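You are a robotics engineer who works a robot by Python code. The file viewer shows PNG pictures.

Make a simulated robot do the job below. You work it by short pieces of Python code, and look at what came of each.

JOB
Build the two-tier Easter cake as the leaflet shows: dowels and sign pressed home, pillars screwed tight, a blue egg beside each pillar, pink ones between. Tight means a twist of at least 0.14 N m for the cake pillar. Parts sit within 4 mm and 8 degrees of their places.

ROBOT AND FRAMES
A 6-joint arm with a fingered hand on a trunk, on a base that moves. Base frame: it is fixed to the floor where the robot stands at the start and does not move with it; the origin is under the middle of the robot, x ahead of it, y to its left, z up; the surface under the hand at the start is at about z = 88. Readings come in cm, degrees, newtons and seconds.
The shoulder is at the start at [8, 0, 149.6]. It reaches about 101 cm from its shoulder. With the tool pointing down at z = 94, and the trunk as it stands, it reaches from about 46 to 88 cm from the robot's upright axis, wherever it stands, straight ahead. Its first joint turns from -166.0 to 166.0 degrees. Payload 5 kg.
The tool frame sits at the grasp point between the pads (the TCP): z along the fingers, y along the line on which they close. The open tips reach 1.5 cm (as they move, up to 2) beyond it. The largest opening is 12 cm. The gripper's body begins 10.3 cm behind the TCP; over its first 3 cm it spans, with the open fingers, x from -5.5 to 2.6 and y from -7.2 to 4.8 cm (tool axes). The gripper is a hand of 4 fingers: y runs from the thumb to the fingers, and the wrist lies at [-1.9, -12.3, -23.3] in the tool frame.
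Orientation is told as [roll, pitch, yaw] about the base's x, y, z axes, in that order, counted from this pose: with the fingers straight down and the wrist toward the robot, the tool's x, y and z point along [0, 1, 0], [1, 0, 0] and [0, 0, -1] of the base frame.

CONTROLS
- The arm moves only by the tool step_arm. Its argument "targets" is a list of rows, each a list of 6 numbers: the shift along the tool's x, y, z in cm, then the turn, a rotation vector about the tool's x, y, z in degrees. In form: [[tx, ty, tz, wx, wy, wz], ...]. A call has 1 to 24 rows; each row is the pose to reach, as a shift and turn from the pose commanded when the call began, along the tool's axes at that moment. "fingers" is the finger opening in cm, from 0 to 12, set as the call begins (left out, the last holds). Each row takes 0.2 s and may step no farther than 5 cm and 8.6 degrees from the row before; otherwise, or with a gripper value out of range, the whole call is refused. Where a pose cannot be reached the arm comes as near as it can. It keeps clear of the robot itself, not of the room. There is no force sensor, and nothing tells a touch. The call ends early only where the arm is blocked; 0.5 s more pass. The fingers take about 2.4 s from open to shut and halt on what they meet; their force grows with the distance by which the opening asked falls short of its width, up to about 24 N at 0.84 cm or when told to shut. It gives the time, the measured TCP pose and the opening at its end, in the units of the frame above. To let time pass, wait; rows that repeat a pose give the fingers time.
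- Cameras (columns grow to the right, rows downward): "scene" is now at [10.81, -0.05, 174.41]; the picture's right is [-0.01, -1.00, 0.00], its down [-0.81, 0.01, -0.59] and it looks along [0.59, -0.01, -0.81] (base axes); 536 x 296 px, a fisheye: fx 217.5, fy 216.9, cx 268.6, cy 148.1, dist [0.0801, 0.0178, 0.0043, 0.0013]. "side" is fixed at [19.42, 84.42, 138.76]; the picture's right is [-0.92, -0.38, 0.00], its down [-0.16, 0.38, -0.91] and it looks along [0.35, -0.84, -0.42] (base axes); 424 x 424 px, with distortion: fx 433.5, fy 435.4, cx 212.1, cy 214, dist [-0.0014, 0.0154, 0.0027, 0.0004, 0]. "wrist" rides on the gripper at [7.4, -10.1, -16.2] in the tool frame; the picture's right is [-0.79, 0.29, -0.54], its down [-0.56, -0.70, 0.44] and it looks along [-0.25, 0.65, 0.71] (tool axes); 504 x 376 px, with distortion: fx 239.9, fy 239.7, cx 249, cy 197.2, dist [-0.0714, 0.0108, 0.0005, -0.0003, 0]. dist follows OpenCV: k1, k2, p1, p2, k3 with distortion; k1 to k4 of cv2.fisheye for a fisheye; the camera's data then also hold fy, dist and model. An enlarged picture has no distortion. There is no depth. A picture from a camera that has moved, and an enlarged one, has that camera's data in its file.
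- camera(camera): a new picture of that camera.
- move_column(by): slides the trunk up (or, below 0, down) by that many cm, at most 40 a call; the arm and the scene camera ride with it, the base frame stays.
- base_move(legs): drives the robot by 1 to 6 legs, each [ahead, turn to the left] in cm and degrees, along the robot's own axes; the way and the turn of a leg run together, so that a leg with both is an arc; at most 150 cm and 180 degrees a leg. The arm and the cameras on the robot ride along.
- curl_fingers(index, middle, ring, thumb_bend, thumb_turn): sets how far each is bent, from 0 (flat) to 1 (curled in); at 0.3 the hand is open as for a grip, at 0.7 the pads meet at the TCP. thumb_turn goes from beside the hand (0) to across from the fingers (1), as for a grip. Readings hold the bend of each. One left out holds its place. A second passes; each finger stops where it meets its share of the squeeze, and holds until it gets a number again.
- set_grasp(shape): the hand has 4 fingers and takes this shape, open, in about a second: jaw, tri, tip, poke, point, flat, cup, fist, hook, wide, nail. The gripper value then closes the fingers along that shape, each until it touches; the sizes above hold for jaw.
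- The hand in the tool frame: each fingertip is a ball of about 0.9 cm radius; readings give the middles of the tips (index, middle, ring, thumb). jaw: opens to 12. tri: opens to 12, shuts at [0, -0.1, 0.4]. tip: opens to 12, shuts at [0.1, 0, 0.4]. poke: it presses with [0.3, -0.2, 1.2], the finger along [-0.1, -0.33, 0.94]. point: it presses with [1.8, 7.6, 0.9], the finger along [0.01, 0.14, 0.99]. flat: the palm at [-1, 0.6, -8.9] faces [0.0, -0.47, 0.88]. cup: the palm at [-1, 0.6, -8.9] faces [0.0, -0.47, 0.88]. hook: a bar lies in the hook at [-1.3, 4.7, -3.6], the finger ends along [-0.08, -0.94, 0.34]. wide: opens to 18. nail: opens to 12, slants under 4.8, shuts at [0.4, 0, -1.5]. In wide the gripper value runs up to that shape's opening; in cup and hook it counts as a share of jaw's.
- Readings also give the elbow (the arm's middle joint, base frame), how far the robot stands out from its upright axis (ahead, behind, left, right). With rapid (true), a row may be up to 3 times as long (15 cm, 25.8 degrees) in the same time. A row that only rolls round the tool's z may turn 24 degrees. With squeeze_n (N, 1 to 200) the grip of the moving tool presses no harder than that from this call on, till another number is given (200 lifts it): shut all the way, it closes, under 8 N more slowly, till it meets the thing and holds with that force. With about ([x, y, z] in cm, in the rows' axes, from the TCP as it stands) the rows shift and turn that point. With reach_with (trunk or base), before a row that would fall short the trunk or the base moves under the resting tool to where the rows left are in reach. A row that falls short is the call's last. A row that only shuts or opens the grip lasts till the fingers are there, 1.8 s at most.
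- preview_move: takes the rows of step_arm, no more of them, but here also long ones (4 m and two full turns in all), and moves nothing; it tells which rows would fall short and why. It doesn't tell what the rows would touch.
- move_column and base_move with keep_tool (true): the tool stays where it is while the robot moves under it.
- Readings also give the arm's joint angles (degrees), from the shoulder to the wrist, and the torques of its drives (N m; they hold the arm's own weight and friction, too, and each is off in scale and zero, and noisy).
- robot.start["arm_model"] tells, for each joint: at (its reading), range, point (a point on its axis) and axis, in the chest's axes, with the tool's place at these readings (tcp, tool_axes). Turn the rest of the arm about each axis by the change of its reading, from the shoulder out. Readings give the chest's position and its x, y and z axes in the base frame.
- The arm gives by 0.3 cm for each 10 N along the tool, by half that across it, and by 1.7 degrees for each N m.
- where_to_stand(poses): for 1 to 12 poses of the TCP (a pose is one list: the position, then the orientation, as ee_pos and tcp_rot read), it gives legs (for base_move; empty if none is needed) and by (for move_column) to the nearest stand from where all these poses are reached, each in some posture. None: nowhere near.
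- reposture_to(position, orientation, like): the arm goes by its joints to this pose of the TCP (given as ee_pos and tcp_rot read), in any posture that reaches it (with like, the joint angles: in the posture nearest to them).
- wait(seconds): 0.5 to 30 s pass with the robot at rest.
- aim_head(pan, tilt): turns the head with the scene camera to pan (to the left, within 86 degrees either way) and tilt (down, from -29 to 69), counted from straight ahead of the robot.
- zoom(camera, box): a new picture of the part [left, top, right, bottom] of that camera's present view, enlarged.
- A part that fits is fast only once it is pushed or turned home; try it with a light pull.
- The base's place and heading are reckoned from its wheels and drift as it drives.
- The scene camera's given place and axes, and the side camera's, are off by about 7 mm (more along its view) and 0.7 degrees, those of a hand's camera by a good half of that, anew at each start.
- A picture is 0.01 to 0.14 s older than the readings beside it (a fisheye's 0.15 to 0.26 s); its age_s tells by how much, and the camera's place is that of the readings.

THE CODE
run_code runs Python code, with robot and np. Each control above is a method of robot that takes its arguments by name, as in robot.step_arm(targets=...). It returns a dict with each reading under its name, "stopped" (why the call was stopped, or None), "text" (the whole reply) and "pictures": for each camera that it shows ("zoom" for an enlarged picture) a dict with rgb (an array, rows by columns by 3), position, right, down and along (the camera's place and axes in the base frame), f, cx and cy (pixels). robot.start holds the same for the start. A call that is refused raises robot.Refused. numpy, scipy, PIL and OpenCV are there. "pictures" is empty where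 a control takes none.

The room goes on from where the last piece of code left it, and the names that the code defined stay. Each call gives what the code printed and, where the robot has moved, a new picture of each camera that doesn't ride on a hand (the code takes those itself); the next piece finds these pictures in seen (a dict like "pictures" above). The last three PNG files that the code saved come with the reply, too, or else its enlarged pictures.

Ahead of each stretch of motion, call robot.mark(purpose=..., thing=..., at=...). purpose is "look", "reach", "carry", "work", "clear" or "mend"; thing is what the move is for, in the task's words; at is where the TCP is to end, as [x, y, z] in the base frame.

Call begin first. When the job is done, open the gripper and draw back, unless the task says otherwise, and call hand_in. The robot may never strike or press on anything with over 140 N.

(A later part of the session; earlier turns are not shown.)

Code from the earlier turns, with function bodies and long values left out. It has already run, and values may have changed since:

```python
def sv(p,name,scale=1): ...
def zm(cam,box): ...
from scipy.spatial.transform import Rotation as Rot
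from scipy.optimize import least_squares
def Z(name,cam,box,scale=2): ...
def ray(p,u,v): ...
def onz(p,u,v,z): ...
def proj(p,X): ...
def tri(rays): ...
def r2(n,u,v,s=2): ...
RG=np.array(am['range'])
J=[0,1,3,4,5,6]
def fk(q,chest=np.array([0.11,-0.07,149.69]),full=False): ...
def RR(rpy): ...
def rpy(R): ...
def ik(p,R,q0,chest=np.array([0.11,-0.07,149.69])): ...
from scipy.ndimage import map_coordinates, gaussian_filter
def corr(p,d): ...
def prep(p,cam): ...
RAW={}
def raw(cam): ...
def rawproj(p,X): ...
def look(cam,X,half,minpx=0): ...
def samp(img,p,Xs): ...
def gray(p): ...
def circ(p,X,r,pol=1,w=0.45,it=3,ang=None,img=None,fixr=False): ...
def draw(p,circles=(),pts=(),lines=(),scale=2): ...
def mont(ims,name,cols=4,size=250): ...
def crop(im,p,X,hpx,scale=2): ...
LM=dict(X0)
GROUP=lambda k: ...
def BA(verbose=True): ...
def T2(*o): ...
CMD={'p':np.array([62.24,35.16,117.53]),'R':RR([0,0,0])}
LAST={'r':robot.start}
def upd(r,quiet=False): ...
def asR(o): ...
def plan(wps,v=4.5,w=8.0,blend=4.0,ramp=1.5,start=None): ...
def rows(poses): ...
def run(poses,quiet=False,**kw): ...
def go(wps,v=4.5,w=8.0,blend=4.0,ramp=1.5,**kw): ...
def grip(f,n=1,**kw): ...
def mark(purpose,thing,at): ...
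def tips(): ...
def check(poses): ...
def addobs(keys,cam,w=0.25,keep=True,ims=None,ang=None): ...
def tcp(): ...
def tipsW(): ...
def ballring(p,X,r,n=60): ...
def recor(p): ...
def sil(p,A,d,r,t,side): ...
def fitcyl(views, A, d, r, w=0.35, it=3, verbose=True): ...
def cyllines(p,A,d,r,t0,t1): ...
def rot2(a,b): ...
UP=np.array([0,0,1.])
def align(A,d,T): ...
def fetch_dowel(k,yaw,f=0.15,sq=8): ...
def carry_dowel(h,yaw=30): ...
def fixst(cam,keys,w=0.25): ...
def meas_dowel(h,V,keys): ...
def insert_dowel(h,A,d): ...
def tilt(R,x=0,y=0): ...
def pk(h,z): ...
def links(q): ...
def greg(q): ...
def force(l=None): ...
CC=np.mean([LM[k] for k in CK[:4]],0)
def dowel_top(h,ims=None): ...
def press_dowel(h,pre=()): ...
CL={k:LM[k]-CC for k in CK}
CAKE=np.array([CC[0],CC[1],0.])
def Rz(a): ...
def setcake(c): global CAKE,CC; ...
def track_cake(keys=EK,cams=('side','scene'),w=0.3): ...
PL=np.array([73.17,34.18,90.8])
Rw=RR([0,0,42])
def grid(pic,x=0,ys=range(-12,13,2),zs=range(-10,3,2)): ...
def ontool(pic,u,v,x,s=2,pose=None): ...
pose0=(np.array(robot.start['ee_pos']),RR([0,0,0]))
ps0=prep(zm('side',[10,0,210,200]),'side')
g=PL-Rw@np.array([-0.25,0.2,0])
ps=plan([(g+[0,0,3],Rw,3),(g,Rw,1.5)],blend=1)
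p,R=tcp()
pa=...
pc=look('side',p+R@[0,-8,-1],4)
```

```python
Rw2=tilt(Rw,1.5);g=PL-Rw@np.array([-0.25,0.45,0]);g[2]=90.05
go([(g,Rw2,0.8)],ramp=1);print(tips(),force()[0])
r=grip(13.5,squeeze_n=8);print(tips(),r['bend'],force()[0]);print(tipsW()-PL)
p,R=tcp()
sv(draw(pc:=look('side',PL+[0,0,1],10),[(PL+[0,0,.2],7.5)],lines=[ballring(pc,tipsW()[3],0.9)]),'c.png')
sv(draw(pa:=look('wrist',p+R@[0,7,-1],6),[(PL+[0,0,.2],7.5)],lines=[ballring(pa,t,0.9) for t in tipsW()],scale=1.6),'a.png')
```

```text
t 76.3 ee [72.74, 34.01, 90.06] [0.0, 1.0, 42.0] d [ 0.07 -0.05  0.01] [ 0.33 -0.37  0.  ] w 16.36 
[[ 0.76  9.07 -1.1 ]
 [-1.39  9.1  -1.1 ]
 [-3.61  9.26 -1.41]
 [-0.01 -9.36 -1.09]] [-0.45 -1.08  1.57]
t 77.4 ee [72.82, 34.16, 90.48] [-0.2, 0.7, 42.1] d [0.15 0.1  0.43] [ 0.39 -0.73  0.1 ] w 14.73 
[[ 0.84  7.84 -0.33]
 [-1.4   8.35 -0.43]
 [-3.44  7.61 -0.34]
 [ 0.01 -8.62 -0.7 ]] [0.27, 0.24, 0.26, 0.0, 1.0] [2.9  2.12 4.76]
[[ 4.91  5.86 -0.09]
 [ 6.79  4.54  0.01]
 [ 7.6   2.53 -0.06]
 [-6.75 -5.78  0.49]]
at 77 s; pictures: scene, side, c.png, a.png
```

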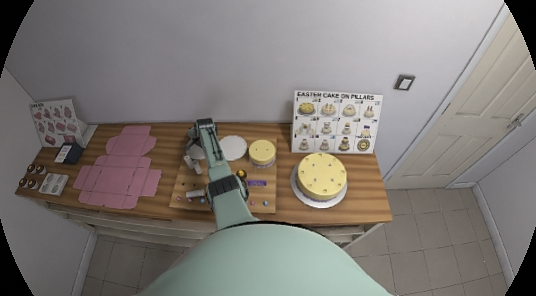

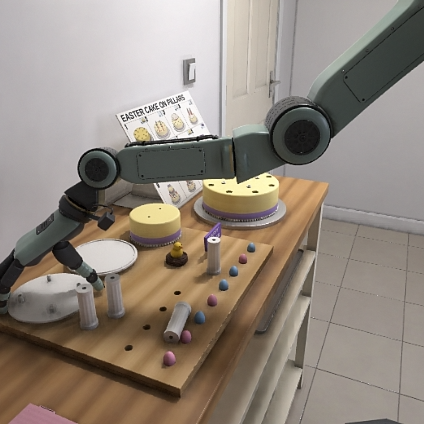

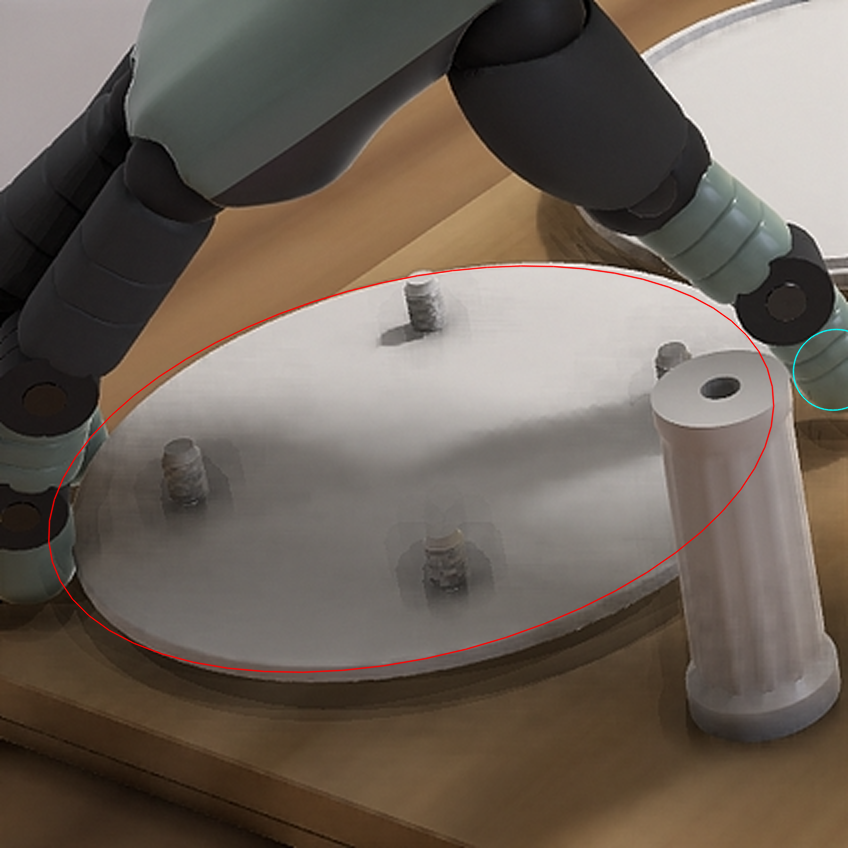

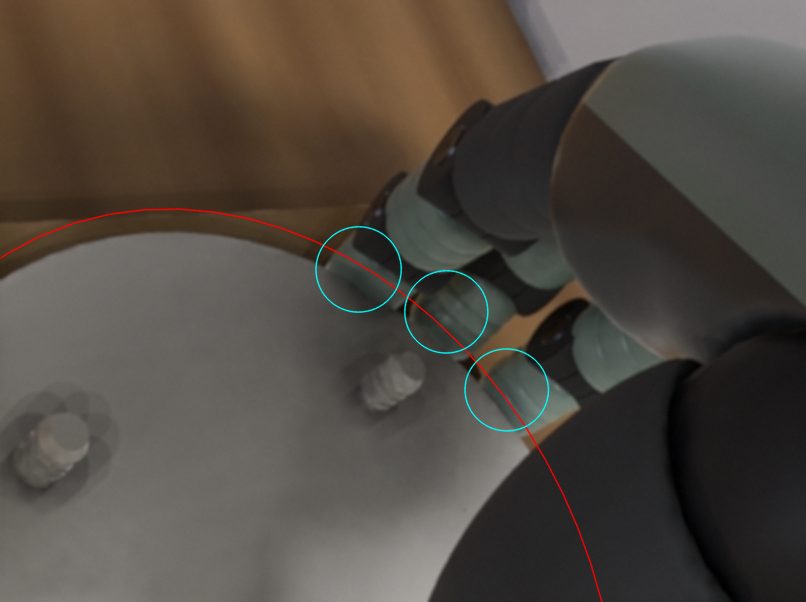

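```python
mark('carry','lower plate',CC+[0,0,0.3])
go([(CMD['p']+[0,0,2.2],None,0.7)],ramp=1);print(tips(),force()[0]);print(tipsW()-PL)
p,R=tcp()
sv(draw(pc:=look('side',PL+[0,0,2],10.5),[(PL+[-.4,-.35,2.0],7.5)],lines=[ballring(pc,tipsW()[3],0.9)]),'c.png')
```

```text
t 78.9 ee [72.68, 34.0, 92.28] [-0.1, 1.5, 42.0] d [ 0.01 -0.06  0.03] [-0.07 -0.07  0.  ] w 14.04 
[[ 0.8   7.93 -0.18]
 [-1.32  7.98 -0.07]
 [-3.53  7.44 -0.25]
 [ 0.07 -8.23 -0.52]] [-0.19 -0.7  -1.02]
[[ 4.87  5.72  1.45]
 [ 6.32  4.18  1.34]
 [ 7.4   2.18  1.54]
 [-6.64 -5.62  2.22]]
at 79 s; pictures: scene, side, c.png
```

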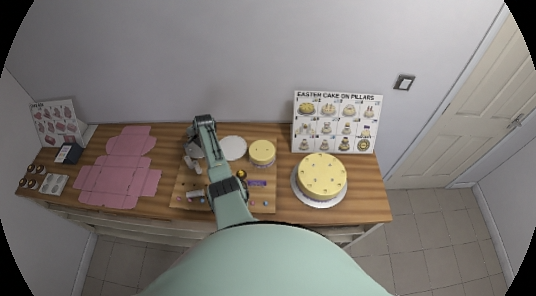

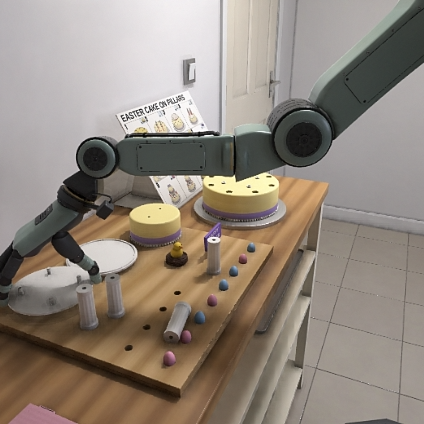

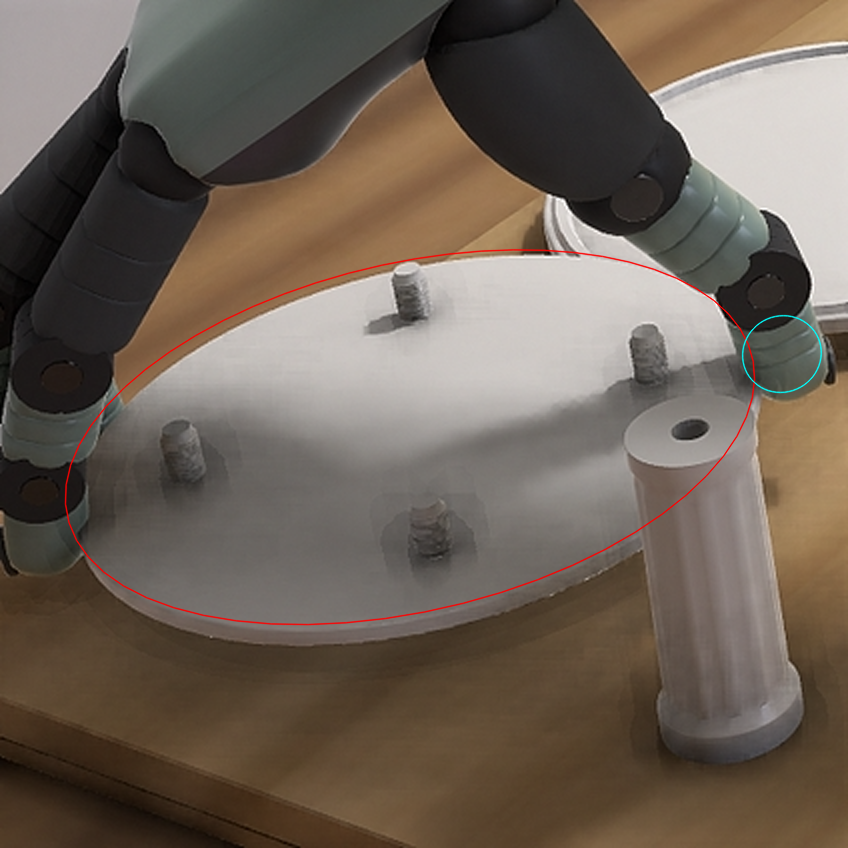

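```python
BOXW=[90,170,330,350]
w1=zm('wrist',BOXW)
go([(CMD['p']+[0.3,0,2.5],None,0.8)],ramp=1);print(tips(),force()[0])
w2=zm('wrist',BOXW)
sv(np.hstack([w1['rgb'],w2['rgb']]),'a.png')
sv(draw(pc:=look('side',PL+[0,0,4.5],10.5),[(PL+[-.1,-.35,4.5],7.5)],lines=[ballring(pc,tipsW()[3],0.9)]),'c.png')
```

```text
t 80.4 ee [73.01, 34.05, 94.69] [-0.1, 1.5, 42.0] d [ 0.04 -0.01 -0.06] [-0.07 -0.07  0.  ] w 14.24 
[[ 0.84  7.89 -0.24]
 [-1.32  7.98 -0.07]
 [-3.43  7.39 -0.12]
 [ 0.07 -8.23 -0.52]] [ 0.61  0.35 -1.76]
at 80 s; pictures: scene, side, a.png, c.png
```

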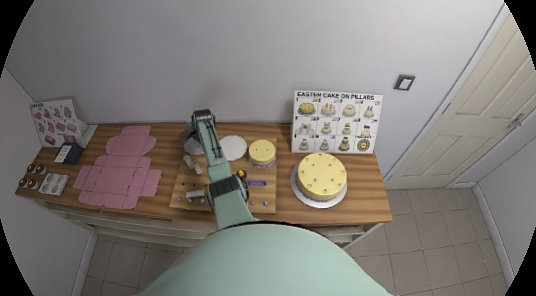

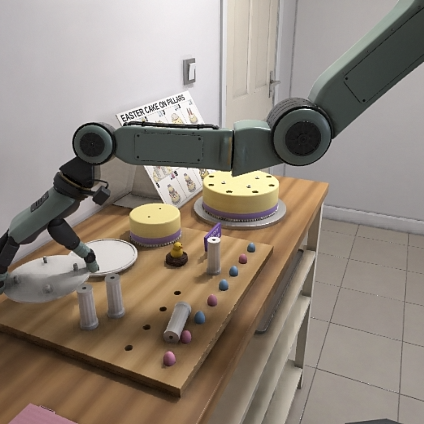

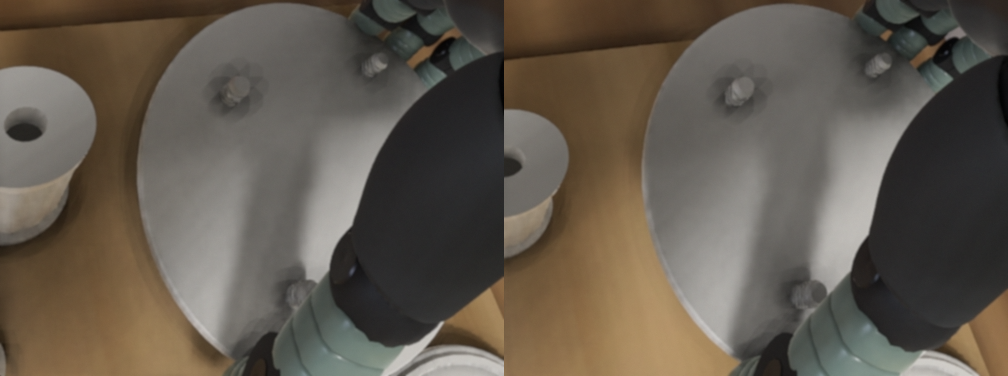

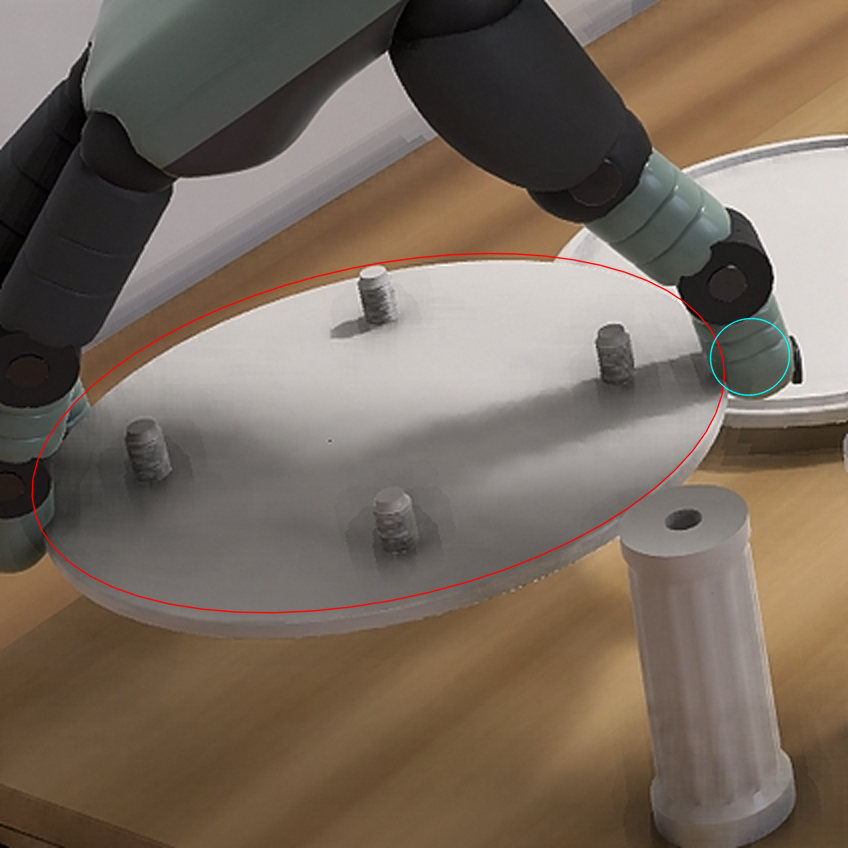

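```python
SL={'S_fl':np.array([3.6,3.6,1.2]),'S_fr':np.array([3.6,-3.6,1.2]),'S_nl':np.array([-3.6,3.6,1.2]),'S_nr':np.array([-3.6,-3.6,1.2])}
def TT(x): return x[:3],Rot.from_rotvec(np.radians(x[3:])).as_matrix()
def edge_search(pic,X,N,w,pol=0):
    g=gaussian_filter(pic['rgb'].astype(float),(0.8,0.8,0));u=proj(pic,X);n=proj(pic,X+0.01*N)-u;n/=np.linalg.norm(n,axis=1)[:,None]
    sc=pic['f']/np.linalg.norm(X-pic['position'],axis=1);s=np.linspace(-w,w,49)
    U=u[:,None]+n[:,None]*(s[None,:]*sc[:,None])[...,None]
    v=np.stack([map_coordinates(g[...,c],[U[...,1],U[...,0]],order=1,mode='nearest') for c in range(3)],-1)
    dv=np.linalg.norm(gaussian_filter(np.gradient(v,axis=1),(0,1,0)),axis=2);k=dv.argmax(1)
    H,W=g.shape[:2];ok=(u[:,0]>3)&(u[:,0]<W-4)&(u[:,1]>3)&(u[:,1]<H-4)&(k>1)&(k<47)
    return U[np.arange(len(k)),k],n,sc,ok
def disc_sil(pic,t,R,r,z0,z1,ang):
    th=np.radians(ang);D=np.stack([np.cos(th),np.sin(th),0*th],1);c=R.T@(pic['position']-t)
    facing=(D@c>r);above=c[2]>z1
    L=D*r;L[:,2]=np.where(facing==above,z0,z1)
    N=D.copy();N[:,2]=np.where(facing==above,-1,1)
    # outward normal of the silhouette: perpendicular to the rim's tangent and to the view ray
    Tn=np.stack([-D[:,1],D[:,0],0*th],1);n=np.cross(Tn,L-c);n*=np.sign((n*N).sum(1))[:,None];n/=np.linalg.norm(n,axis=1)[:,None]
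    return L,n
def cyl_sil(pic,t,R,c0,r,zs):
    c=R.T@(pic['position']-t);out=[]
    for s in (1,-1):
        C,n=sil({'position':c},np.array([c0[0],c0[1],0.]),UP,r,np.array(zs),s);out.append((C,n))
    return np.vstack([o[0] for o in out]),np.vstack([o[1] for o in out])
def fitpose(x,clicks,edges,ws=(0.2,0.1,0.08),prior=None):
    x=np.array(x,float)
    def fc(x):
        t,R=TT(x);return np.concatenate([[]]+[(proj(p,t+R@L)-uv)/p['f']*np.linalg.norm(t-p['position'])/0.03 for p,L,uv in clicks])
    fp=(lambda x:(x-prior[0])/prior[1]) if prior is not None else (lambda x:np.zeros(0))
    if clicks: x=least_squares(lambda x:np.r_[fc(x),fp(x)],x).x
    E=[]
    for w in ws:
        if not edges: break
        t,R=TT(x);E=[]
        for p,fn in edges:
            L,N=fn(p,t,R);U,n,sc,ok=edge_search(p,t+L@R.T,N@R.T,w);E.append((p,L[ok],U[ok],n[ok],sc[ok]))
        def fe(x):
            t,R=TT(x);return [((proj(p,t+L@R.T)-U)*n).sum(1)/sc/0.03 for p,L,U,n,sc in E]
        x=least_squares(lambda x:np.r_[fc(x),np.concatenate(fe(x)),fp(x)],x,loss='cauchy').x
    print('pose',x,'click',(fc(x)*0.03).round(2),'edges',[(len(e),np.round(np.median(e)*0.03,3),np.round(np.median(np.abs(e))*0.03,3)) for e in fe(x)] if E else '')
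    return x
def ring3(t,R,c,r):
    th=np.linspace(0,2*np.pi,61);return t+(np.array(c)+r*np.stack([np.cos(th),np.sin(th),0*th],1))@R.T
def plate_lines(x):
    t,R=TT(x);return [ring3(t,R,[0,0,0],7.5),ring3(t,R,[0,0,-.4],7.5)]+[ring3(t,R,s,0.27) for s in SL.values()]+[ring3(t,R,s*[1,1,0],0.35) for s in SL.values()]
w2=prep(w2,'wrist');h=lambda u,v,s=2:(np.array([u,v])+.5)/s-.5
cl=[(pc,SL['S_fl'],h(144,427)),(pc,SL['S_fr'],h(372,273)),(pc,SL['S_nl'],h(391,497)),(pc,SL['S_nr'],h(610,331)),(w2,SL['S_nl'],h(237,88,1)),(w2,SL['S_fl'],h(379,62,1)),(w2,SL['S_nr'],h(310,292,1))]
xp=fitpose([73,34,95.3,0,0,-2],cl,[(pc,lambda p,t,R:disc_sil(p,t,R,7.5,-.37,-.03,np.r_[np.arange(-90,20,4.),np.arange(60,170,4.)])),(w2,lambda p,t,R:disc_sil(p,t,R,7.5,-.37,-.03,np.arange(70,200,4.)))])
mont([draw(pc,lines=plate_lines(xp)),draw(w2,lines=plate_lines(xp))],'a.png',2,530)
p,R=tcp();t,Rp_=TT(xp);IH=(R.T@(t-p),R.T@Rp_);print(IH[0])
```

```text
pose [73.05 33.76 95.04 -1.05  1.04  0.11] click [-0.01  0.15 -0.07  0.09  0.16  0.03  0.03  0.02  0.11  0.   -0.   -0.18  0.28  0.08] edges [(56, np.float64(0.002), np.float64(0.011)), (33, np.float64(-0.001), np.float64(0.012))]
[-0.24 -0.17 -0.34]
at 80 s; pictures: a.png
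```

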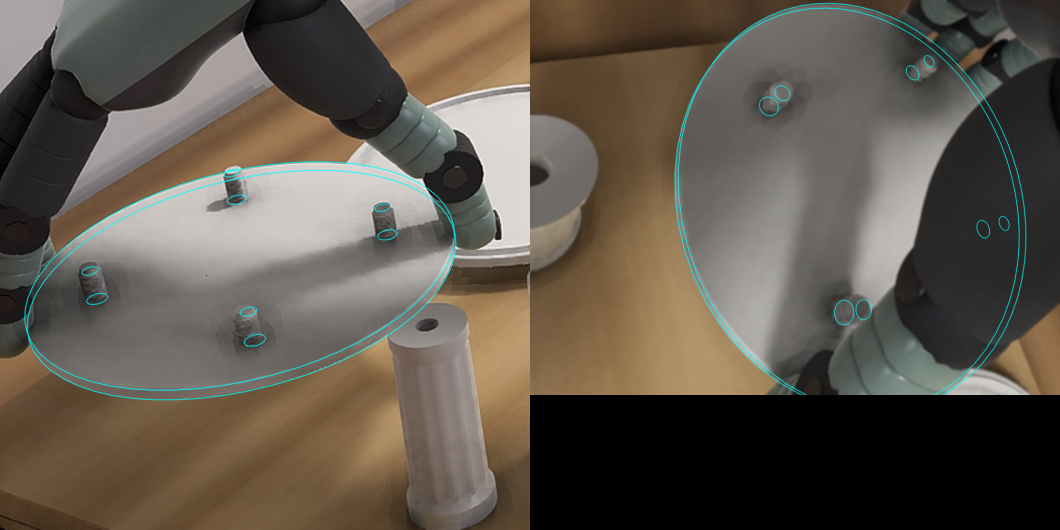

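```python
CANG=np.degrees(np.arctan2(*(CL['H_fl']-CL['H_nl']+CL['H_fr']-CL['H_nr'])[[1,0]]));print(CANG)
def tool_for(IH,t,Rpart):
    R=Rpart@IH[1].T;return t-R@IH[0],R
p,R=tool_for(IH,CC+[0,0,2.5],Rz(CANG+CAKE[2]));print(p,rpy(R))
c=CMD['p'].copy()
ps=plan([(c+[0,0,9],None,2.5),(np.r_[p[:2],103.5],R,3.6),(p,R,1.5)],blend=4,ramp=2.5);check(ps)
run(ps);print(tips(),force()[0])
track_cake(cams=('side','scene','wrist'))
pp,RRr=tcp();xp=np.r_[pp+RRr@IH[0],np.degrees(Rot.from_matrix(RRr@IH[1]).as_rotvec())]
pc=recor(look('side',CC+[0,0,2],8.5));pb=recor(look('scene',CC+[0,0,2],8.5));pa=recor(look('wrist',CC+[0,0,2],9))
sv(draw(pc,scale=2.4),'a.png');sv(draw(pb),'b.png');sv(draw(pa),'c.png')
```

```text
-1.3350192801959897
[ 55.45 -22.27  98.68] [-0.01  0.03 41.31]
rows 25 ikerr 0.0 margin [125.  84.  43. 126.   8. 103.] end [  39.   20.   92.   37. -102.  -69.]
t 85.6 ee [55.29, -22.43, 98.9] [0.1, -0.1, 41.6] d [-0.16 -0.16 -0.08] [ 0.17 -0.02  0.29] w 14.19 
t 86.3 ee [55.33, -22.39, 98.61] [-0.1, -0.1, 41.5] d [-0.12 -0.12 -0.07] [ 0.02 -0.15  0.19] w 13.97 
[[ 0.84  7.89 -0.24]
 [-1.38  7.99 -0.12]
 [-3.43  7.39 -0.12]
 [ 0.   -8.26 -0.5 ]] [ 0.08  0.14 -1.96]
cake [ 55.48 -22.57   0.73] change [-0.   -0.   -0.02] n {'side': 5, 'scene': 4, 'wrist': 5} maxres 0.022
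at 86 s; pictures: scene, side, a.png, b.png, c.png
```

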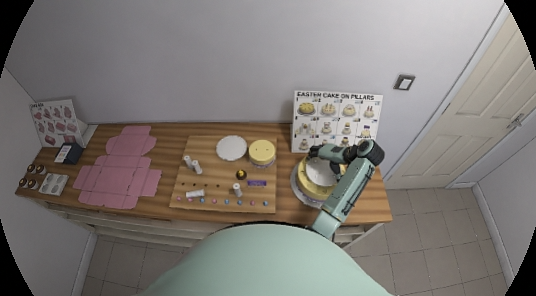

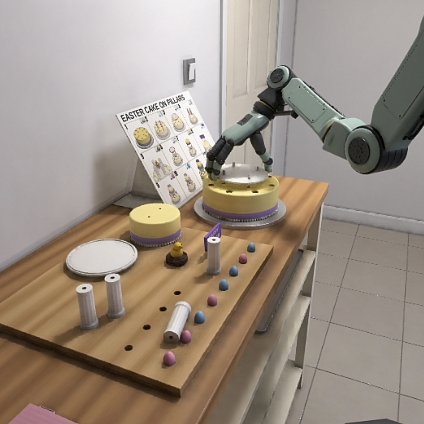

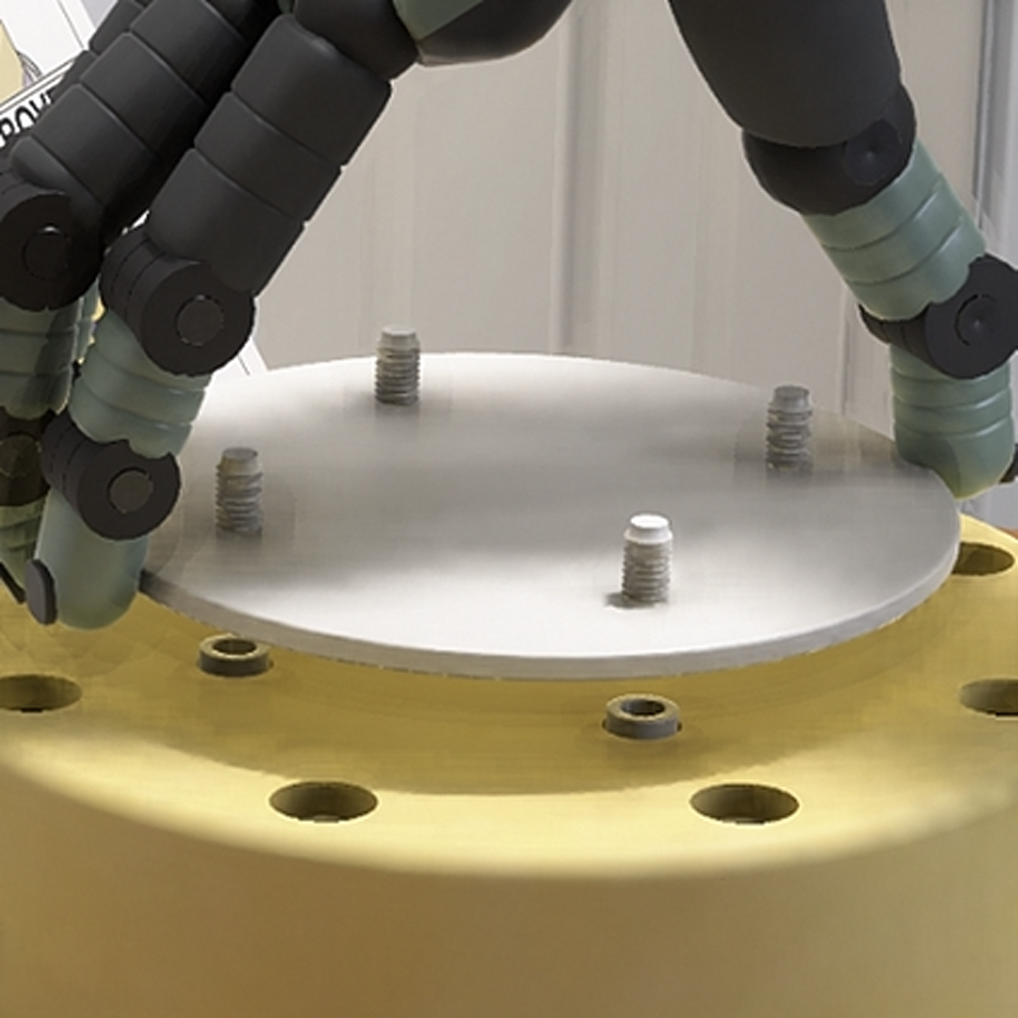

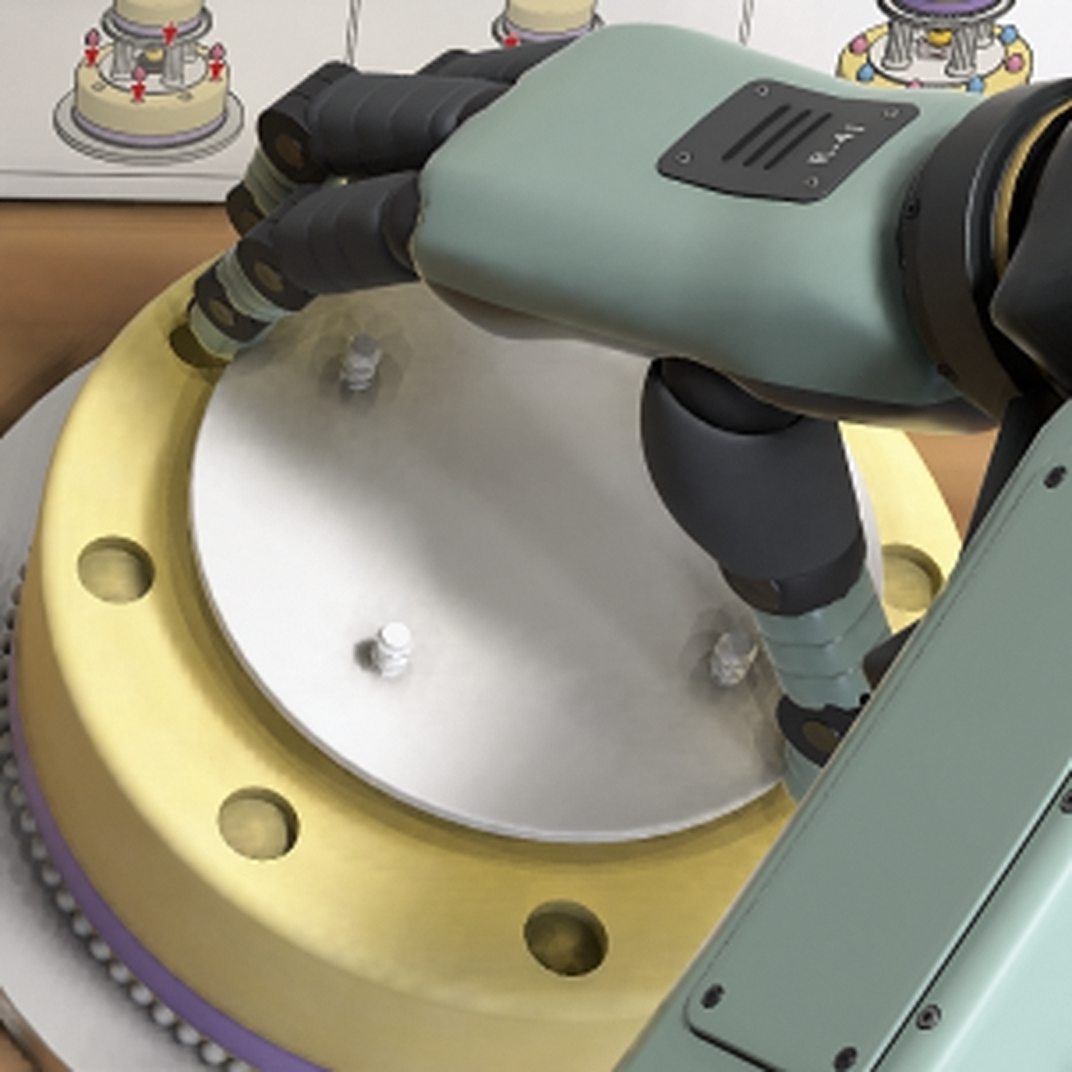

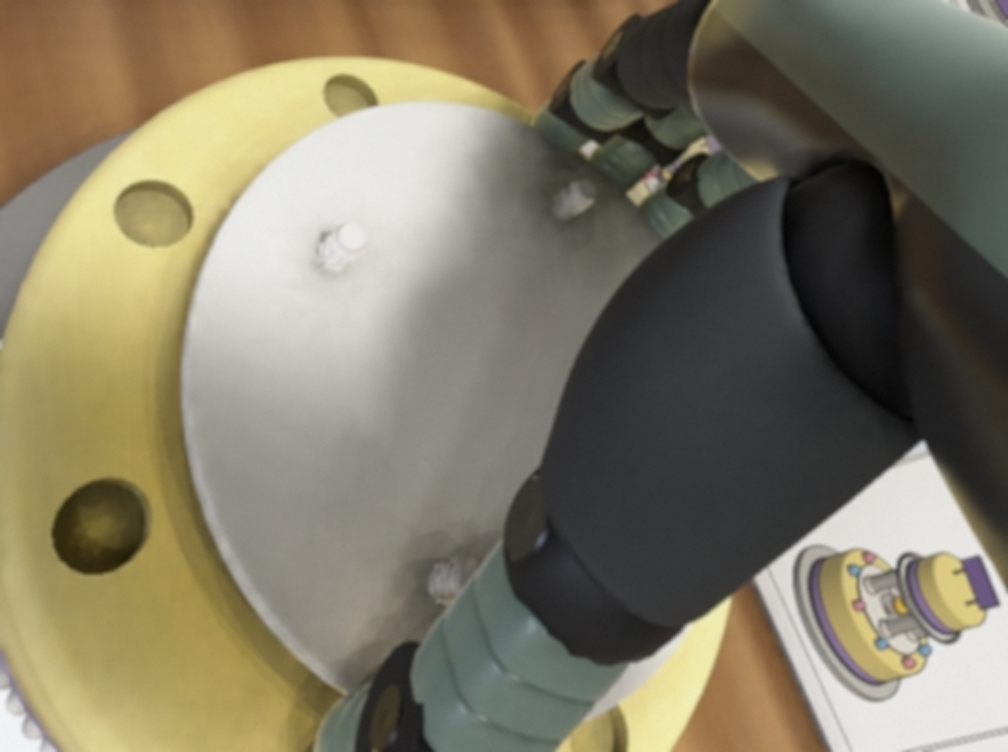

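```python
for hs in (1.2,1.3,1.4):
    for k in SL: SL[k][2]=hs
    cl=[(pc,SL['S_fl'],h(239,454,2.4)),(pc,SL['S_fr'],h(398,330,2.4)),(pc,SL['S_nl'],h(649,522,2.4)),(pc,SL['S_nr'],h(792,391,2.4)),(pb,SL['S_fl'],h(365,349)),(pb,SL['S_nl'],h(395,635)),(pb,SL['S_nr'],h(737,644)),(pa,SL['S_nl'],h(351,237)),(pa,SL['S_fl'],h(583,191))]
    ed=[(pc,lambda p,t,R:disc_sil(p,t,R,7.5,-.37,-.03,np.r_[np.arange(-110,-35,4.),np.arange(65,200,4.)])),(pa,lambda p,t,R:disc_sil(p,t,R,7.5,-.37,-.03,np.arange(70,200,4.))),(pb,lambda p,t,R:disc_sil(p,t,R,7.5,-.37,-.03,np.arange(60,205,4.)))]
    x=fitpose(xp,cl,ed)
    if hs==1.3: xs=x
for k in SL: SL[k][2]=1.3
xp=xs;print('target',CC,CANG+CAKE[2])
mont([draw(p,lines=plate_lines(xp)) for p in (pc,pb)],'a.png',2,530)
```

```text
pose [ 55.47 -22.69  98.81  -0.14  -1.09  -1.61] click [ 0.    0.1   0.01  0.08 -0.02  0.1  -0.03  0.1  -0.02  0.01  0.02  0.07  0.01  0.06  0.    0.05  0.05  0.02] edges [(49, np.float64(-0.003), np.float64(0.012)), (33, np.float64(-0.008), np.float64(0.015)), (33, np.float64(0.014), np.float64(0.016))]
pose [ 55.47 -22.69  98.8   -0.16  -1.06  -1.57] click [ 0.01  0.01  0.01 -0.   -0.01  0.   -0.03  0.01 -0.01 -0.04  0.04  0.03  0.04  0.01  0.04  0.01  0.09 -0.01] edges [(50, np.float64(-0.001), np.float64(0.01)), (33, np.float64(-0.008), np.float64(0.014)), (33, np.float64(0.016), np.float64(0.017))]
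pose [ 55.47 -22.69  98.8   -0.13  -1.12  -1.38] click [ 0.02 -0.09  0.   -0.1   0.01 -0.1  -0.02 -0.09  0.01 -0.08  0.08 -0.01  0.09 -0.05  0.08 -0.01  0.14 -0.06] edges [(51, np.float64(-0.0), np.float64(0.01)), (33, np.float64(-0.014), np.float64(0.017)), (35, np.float64(0.021), np.float64(0.022))]
target [ 55.48 -22.57  96.52] -0.603328508218099
at 86 s; pictures: a.png
```

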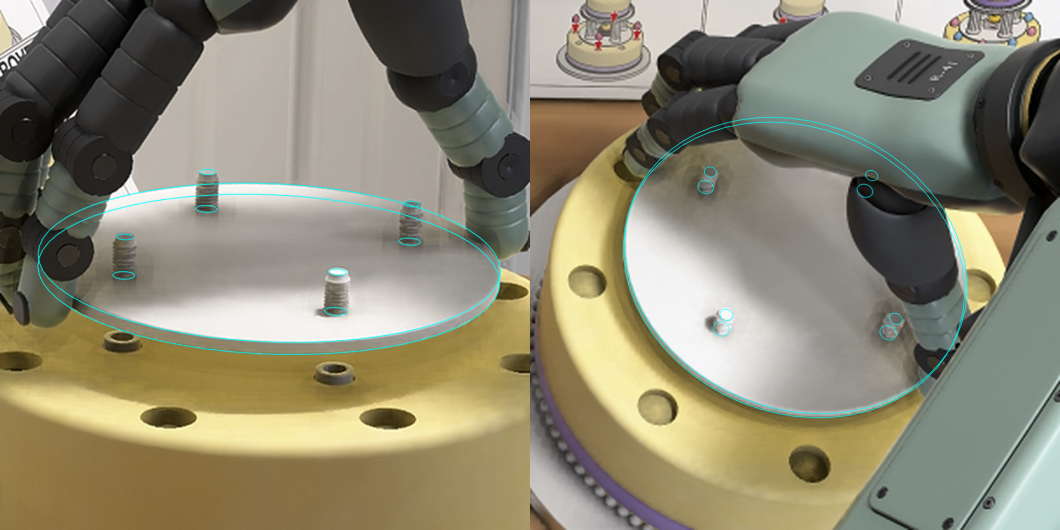

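```python
def retarget(x,t2,R2):
    t,R=TT(x);Q=R2@R.T;return t2+Q@(CMD['p']-t),Q@CMD['R']
Rt=Rz(CANG+CAKE[2]);p,R=retarget(xp,np.r_[CC[:2],98.45],Rt)
go([(p,R,0.3),(p-[0,0,0.8],R,0.3)],w=1,blend=0.05,ramp=1);print(tips(),force()[0])
track_cake(cams=('side','scene','wrist'))
pc=recor(look('side',CC+[0,0,1],8.5));pb=recor(look('scene',CC+[0,0,1],8.5));pa=recor(look('wrist',CC+[0,0,1],9))
def plate_edges(V,angs): return [(p,(lambda a:lambda p,t,R:disc_sil(p,t,R,7.5,-.37,-.03,a))(a)) for p,a in zip(V,angs)]
def stud_edges(p,ks=SL): return [(p,(lambda k:lambda p,t,R:cyl_sil(p,t,R,SL[k],0.37,np.linspace(0.25,0.95,6)))(k)) for k in ks]
x0=np.r_[CC[:2],97.65,0,0,CANG+CAKE[2]]
xp=fitpose(x0,[],plate_edges((pc,pa,pb),(np.r_[np.arange(-110,-35,4.),np.arange(65,200,4.)],np.arange(70,200,4.),np.arange(60,205,4.)))+stud_edges(pc))
sv(draw(pc,lines=plate_lines(xp),scale=2.2),'a.png')
```

```text
t 87.9 ee [55.4, -22.26, 97.67] [0.7, 0.5, 42.4] d [-0.06 -0.1   0.14] [ 0.05 -0.23  0.12] w 14.08 
[[ 0.84  7.89 -0.24]
 [-1.38  7.99 -0.12]
 [-3.43  7.39 -0.12]
 [ 0.1  -8.27 -0.61]] [-0.05  0.57  1.95]
cake [ 55.47 -22.56   0.72] change [-0.01  0.02 -0.01] n {'side': 4, 'scene': 3, 'wrist': 3} maxres 0.024
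pose [ 55.51 -22.54  97.74   0.6    0.25  -1.15] click [] edges [(46, np.float64(0.0), np.float64(0.021)), (33, np.float64(-0.001), np.float64(0.01)), (35, np.float64(0.013), np.float64(0.015)), (10, np.float64(0.017), np.float64(0.027)), (12, np.float64(-0.007), np.float64(0.007)), (12, np.float64(0.02), np.float64(0.02)), (10, np.float64(0.035), np.float64(0.035))]
at 88 s; pictures: scene, side, a.png
```

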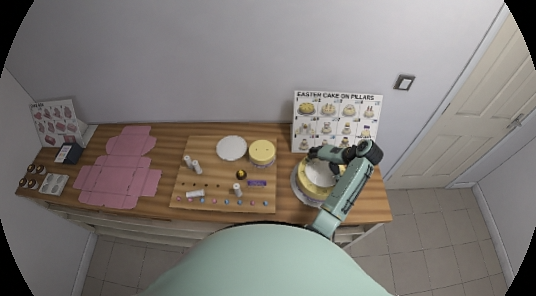

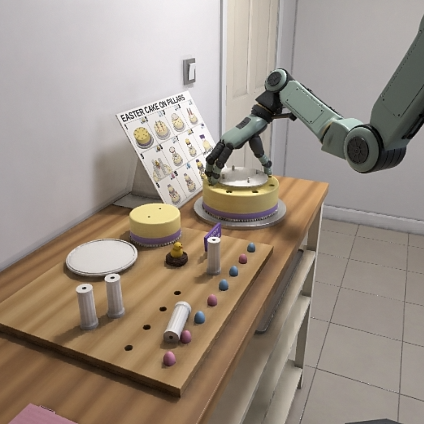

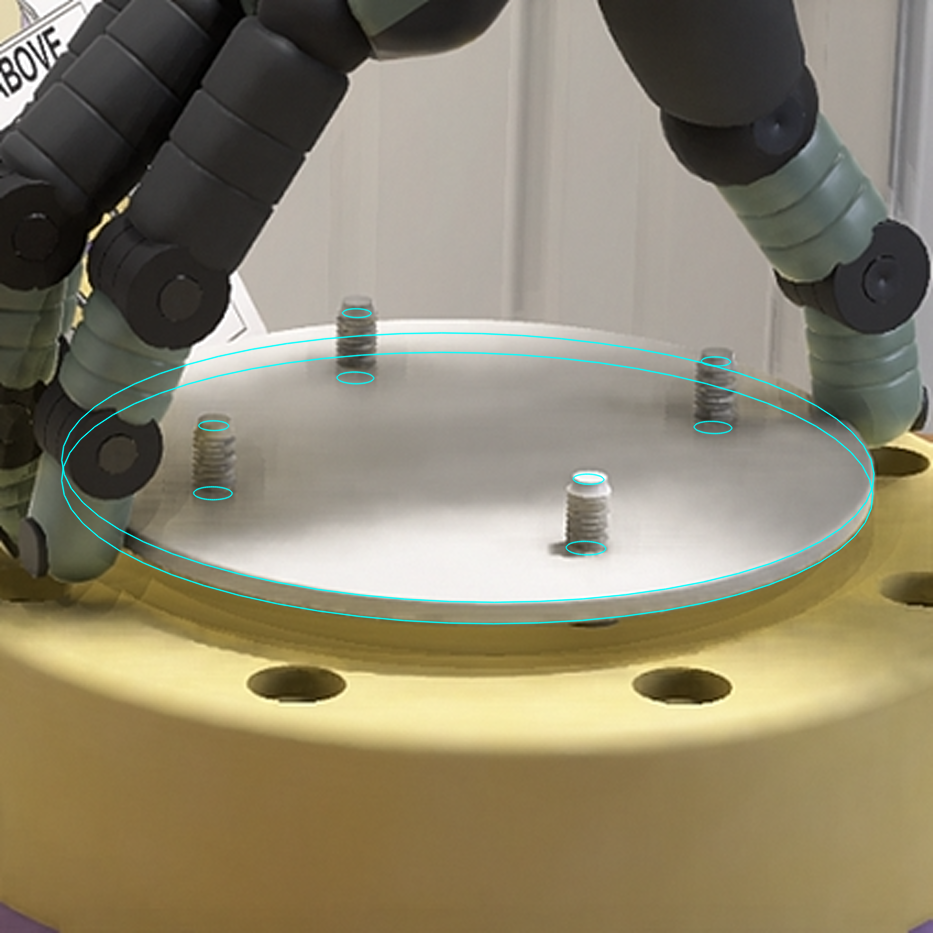

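```python
cl=[(pc,SL['S_fl'],h(213,419,2.2)),(pc,SL['S_fr'],h(357,299,2.2)),(pc,SL['S_nl'],h(590,477,2.2)),(pc,SL['S_nr'],h(718,352,2.2))]
xp=fitpose(np.r_[CC[:2],97.9,-0.7,0,-0.6],cl,plate_edges((pc,pa,pb),(np.r_[np.arange(-110,-35,4.),np.arange(65,200,4.)],np.arange(70,200,4.),np.arange(60,205,4.)))+stud_edges(pc),ws=(0.1,0.08))
print(CC,CANG+CAKE[2],tipsW()[:,2])
sv(draw(pa,lines=plate_lines(xp)),'a.png');sv(draw(pb,lines=plate_lines(xp),scale=1.6),'b.png')
```

```text
pose [ 55.34 -22.07  98.06  -0.44  -0.37  -1.16] click [-0.01  0.   -0.01  0.02 -0.01  0.   -0.01  0.01] edges [(53, np.float64(0.004), np.float64(0.009)), (19, np.float64(0.004), np.float64(0.03)), (19, np.float64(-0.025), np.float64(0.052)), (10, np.float64(0.025), np.float64(0.027)), (12, np.float64(-0.008), np.float64(0.008)), (12, np.float64(0.01), np.float64(0.013)), (9, np.float64(0.009), np.float64(0.019))]
[ 55.47 -22.56  96.52] -0.6157708457848078 [97.85 97.7  97.68 98.35]
at 88 s; pictures: a.png, b.png
```

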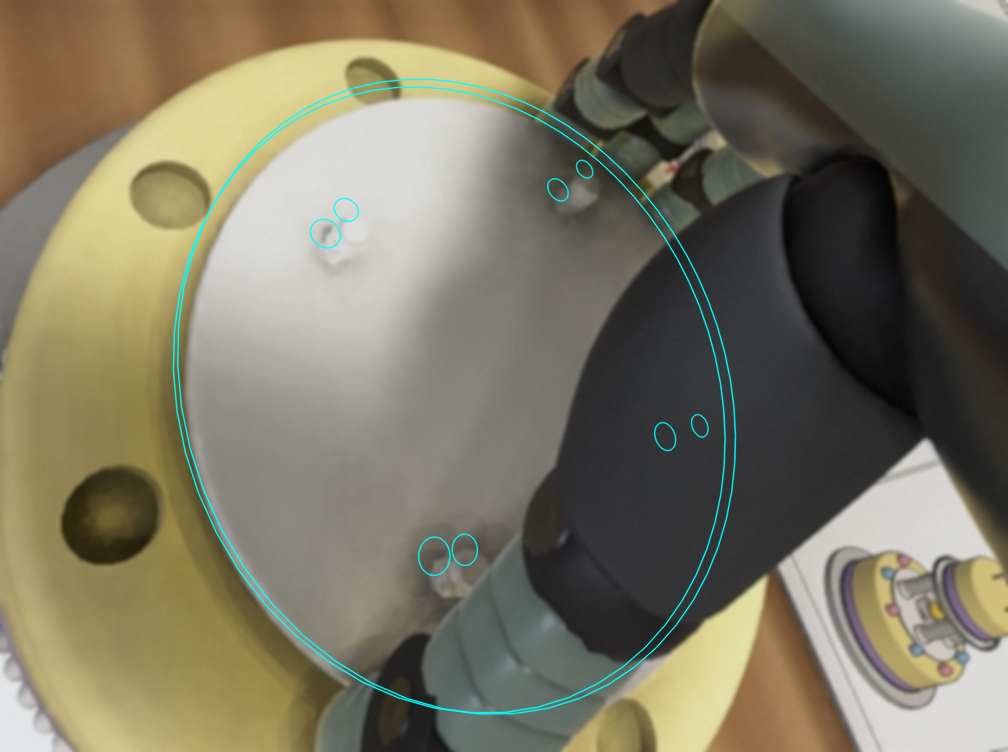

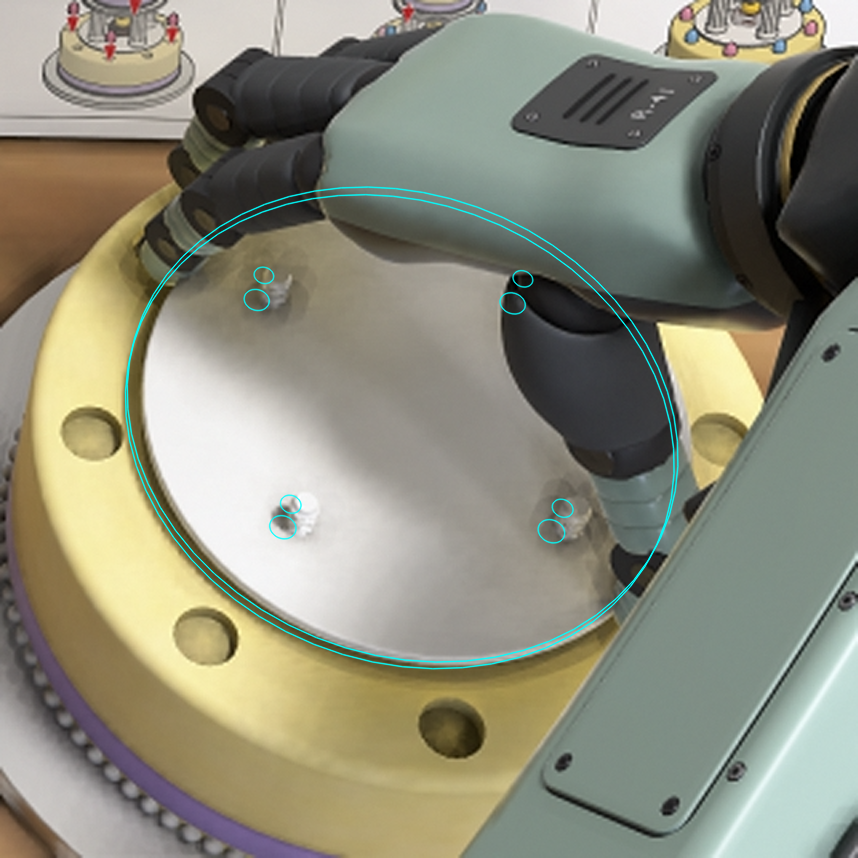

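```python
cl+=[(pa,SL['S_nl'],h(353,234)),(pa,SL['S_fl'],h(585,188)),(pb,SL['S_nl'],h(307,502,1.6))]
xp=fitpose(np.r_[CC[:2],97.9,-0.7,0,-0.6],cl,plate_edges((pc,pa,pb),(np.r_[np.arange(-110,-35,4.),np.arange(65,200,4.)],np.arange(70,200,4.),np.arange(60,205,4.)))+stud_edges(pc),ws=(0.1,0.08))
t,R=TT(xp)
for s,k in zip(SL,['H_fl','H_fr','H_nl','H_nr']): print(k,t+R@(SL[s]*[1,1,0]+[0,0,-1.4])-LM[k])
```

```text
pose [ 55.5  -22.55  97.88  -0.52  -0.44  -1.06] click [ 0.02  0.01 -0.    0.02 -0.01  0.01 -0.03  0.01  0.08 -0.05  0.15 -0.05 -0.02  0.01] edges [(52, np.float64(-0.0), np.float64(0.008)), (33, np.float64(-0.012), np.float64(0.014)), (36, np.float64(0.01), np.float64(0.012)), (9, np.float64(0.0), np.float64(0.007)), (12, np.float64(-0.01), np.float64(0.01)), (11, np.float64(0.011), np.float64(0.013)), (10, np.float64(0.018), np.float64(0.018))]
H_fl [ 0.06 -0.04 -0.05]
H_fr [ 0.01 -0.02  0.02]
H_nl [ 0.07  0.02 -0.1 ]
H_nr [ 0.02  0.03 -0.04]
at 88 s; pictures: none, as the robot has not moved
```

```python
mark('clear','lower plate',CMD['p']+[0,0,4])
grip(16.3);print(tips(),force()[0])
def meas_plate(z,cams=('side','scene','wrist')):
    global pa,pb,pc
    track_cake(cams=cams)
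    pc=recor(look('side',CC+[0,0,1],8.5));pb=recor(look('scene',CC+[0,0,1],8.5));pa=recor(look('wrist',CC+[0,0,1],9))
    x0=np.r_[CC[:2],z,0,0,CANG+CAKE[2]]
    return fitpose(x0,[],plate_edges((pc,pa,pb),(np.r_[np.arange(-110,-35,4.),np.arange(65,200,4.)],np.arange(70,200,4.),np.arange(60,205,4.)))+stud_edges(pc),ws=(0.15,0.1,0.08))
xp=meas_plate(97.22)
sv(draw(pc,lines=plate_lines(xp),scale=2.2),'a.png')
```

```text
t 89.4 ee [55.44, -22.19, 97.69] [0.9, 0.8, 42.4] d [-0.02 -0.03  0.16] [-0.01  0.13  0.12] w 16.41 
[[ 0.87  9.09 -1.11]
 [-1.43  9.13 -1.08]
 [-3.57  9.1  -1.56]
 [ 0.09 -9.24 -1.09]] [-0.06  0.19 -0.39]
cake [ 55.49 -22.57   0.78] change [ 0.01 -0.01  0.06] n {'side': 5, 'scene': 4, 'wrist': 5} maxres 0.03
pose [ 55.44 -22.62  97.3   -0.02  -0.11  -0.63] click [] edges [(49, np.float64(-0.001), np.float64(0.007)), (32, np.float64(-0.007), np.float64(0.011)), (35, np.float64(0.008), np.float64(0.015)), (10, np.float64(0.01), np.float64(0.025)), (12, np.float64(-0.003), np.float64(0.008)), (12, np.float64(0.021), np.float64(0.026)), (11, np.float64(0.024), np.float64(0.024))]
at 89 s; pictures: scene, side, a.png
```

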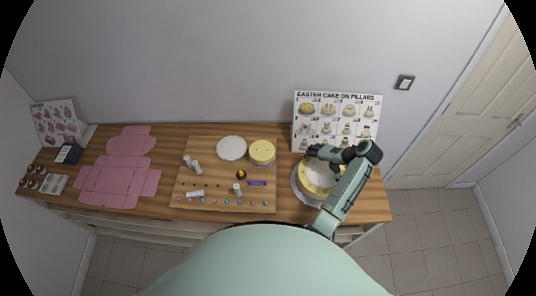

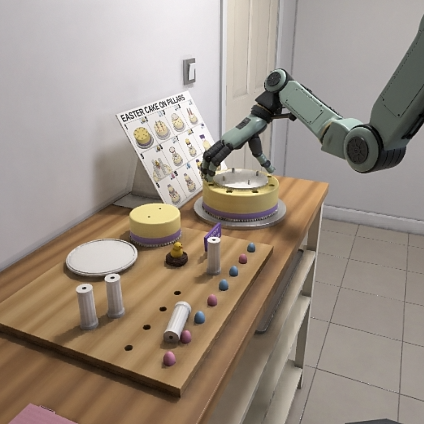

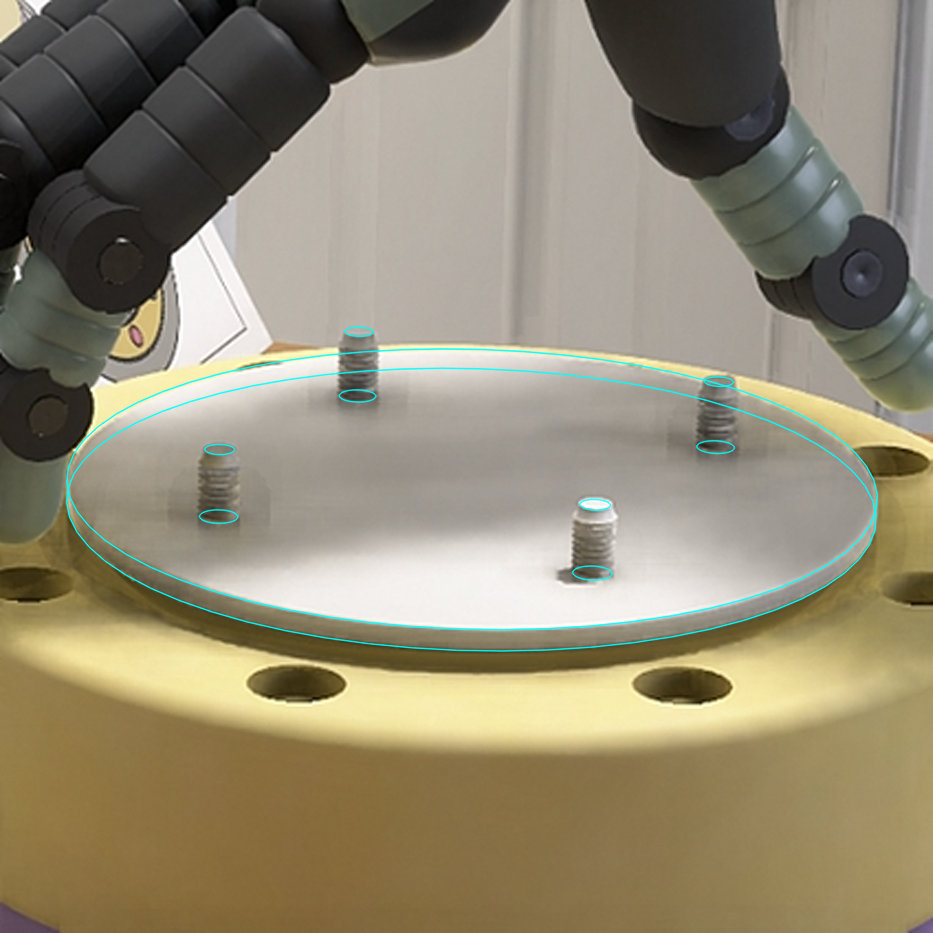

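```python
ZP=97.28
def stud(k): return np.r_[(LM['H_'+k])[:2],ZP]
def yawrange(p,dz=0,dx=0,tx=0,ty=0,lim=1.0):
    ch=np.array([0.1+dx,-0.07,149.69+dz]);out=[]
    q0,e=ik(p,tilt(RR([0,0,-25]),tx,ty),np.array([25,10,0,110,0,-90,0.]),ch)
    for s in (-1,1):
        q=q0;y=-25
        while abs(y)<260:
            q2,e=ik(p,tilt(RR([0,0,y+5*s]),tx,ty),q,ch)
            if e>0.02 or np.minimum(q2-RG[:,0],RG[:,1]-q2)[J].min()<lim: break
            q=q2;y+=5*s
        out.append(y)
    return out
for k in ['fr','nr','fl','nl']:
    p=stud(k)+[0,0,7.2]
    print(k,'now',yawrange(p),'up6',yawrange(p,6),'tilt-10',yawrange(p,6,0,-10),'tilt+10',yawrange(p,6,0,10),'back10',yawrange(p,6,-10),'back20',yawrange(p,6,-20))
```

```text
fr now [-105, 60] up6 [-125, 85] tilt-10 [-125, 95] tilt+10 [-125, 85] back10 [-130, 65] back20 [-85, 25]
nr now [-100, 45] up6 [-115, 60] tilt-10 [-115, 60] tilt+10 [-110, 60] back10 [-130, 105] back20 [-120, 55]
fl now [-95, 60] up6 [-110, 80] tilt-10 [-110, 80] tilt+10 [-110, 80] back10 [-135, 85] back20 [-90, 40]
nl now [-90, 45] up6 [-105, 60] tilt-10 [-105, 65] tilt+10 [-100, 60] back10 [-115, 95] back20 [-125, 70]
at 89 s; pictures: none, as the robot has not moved
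```

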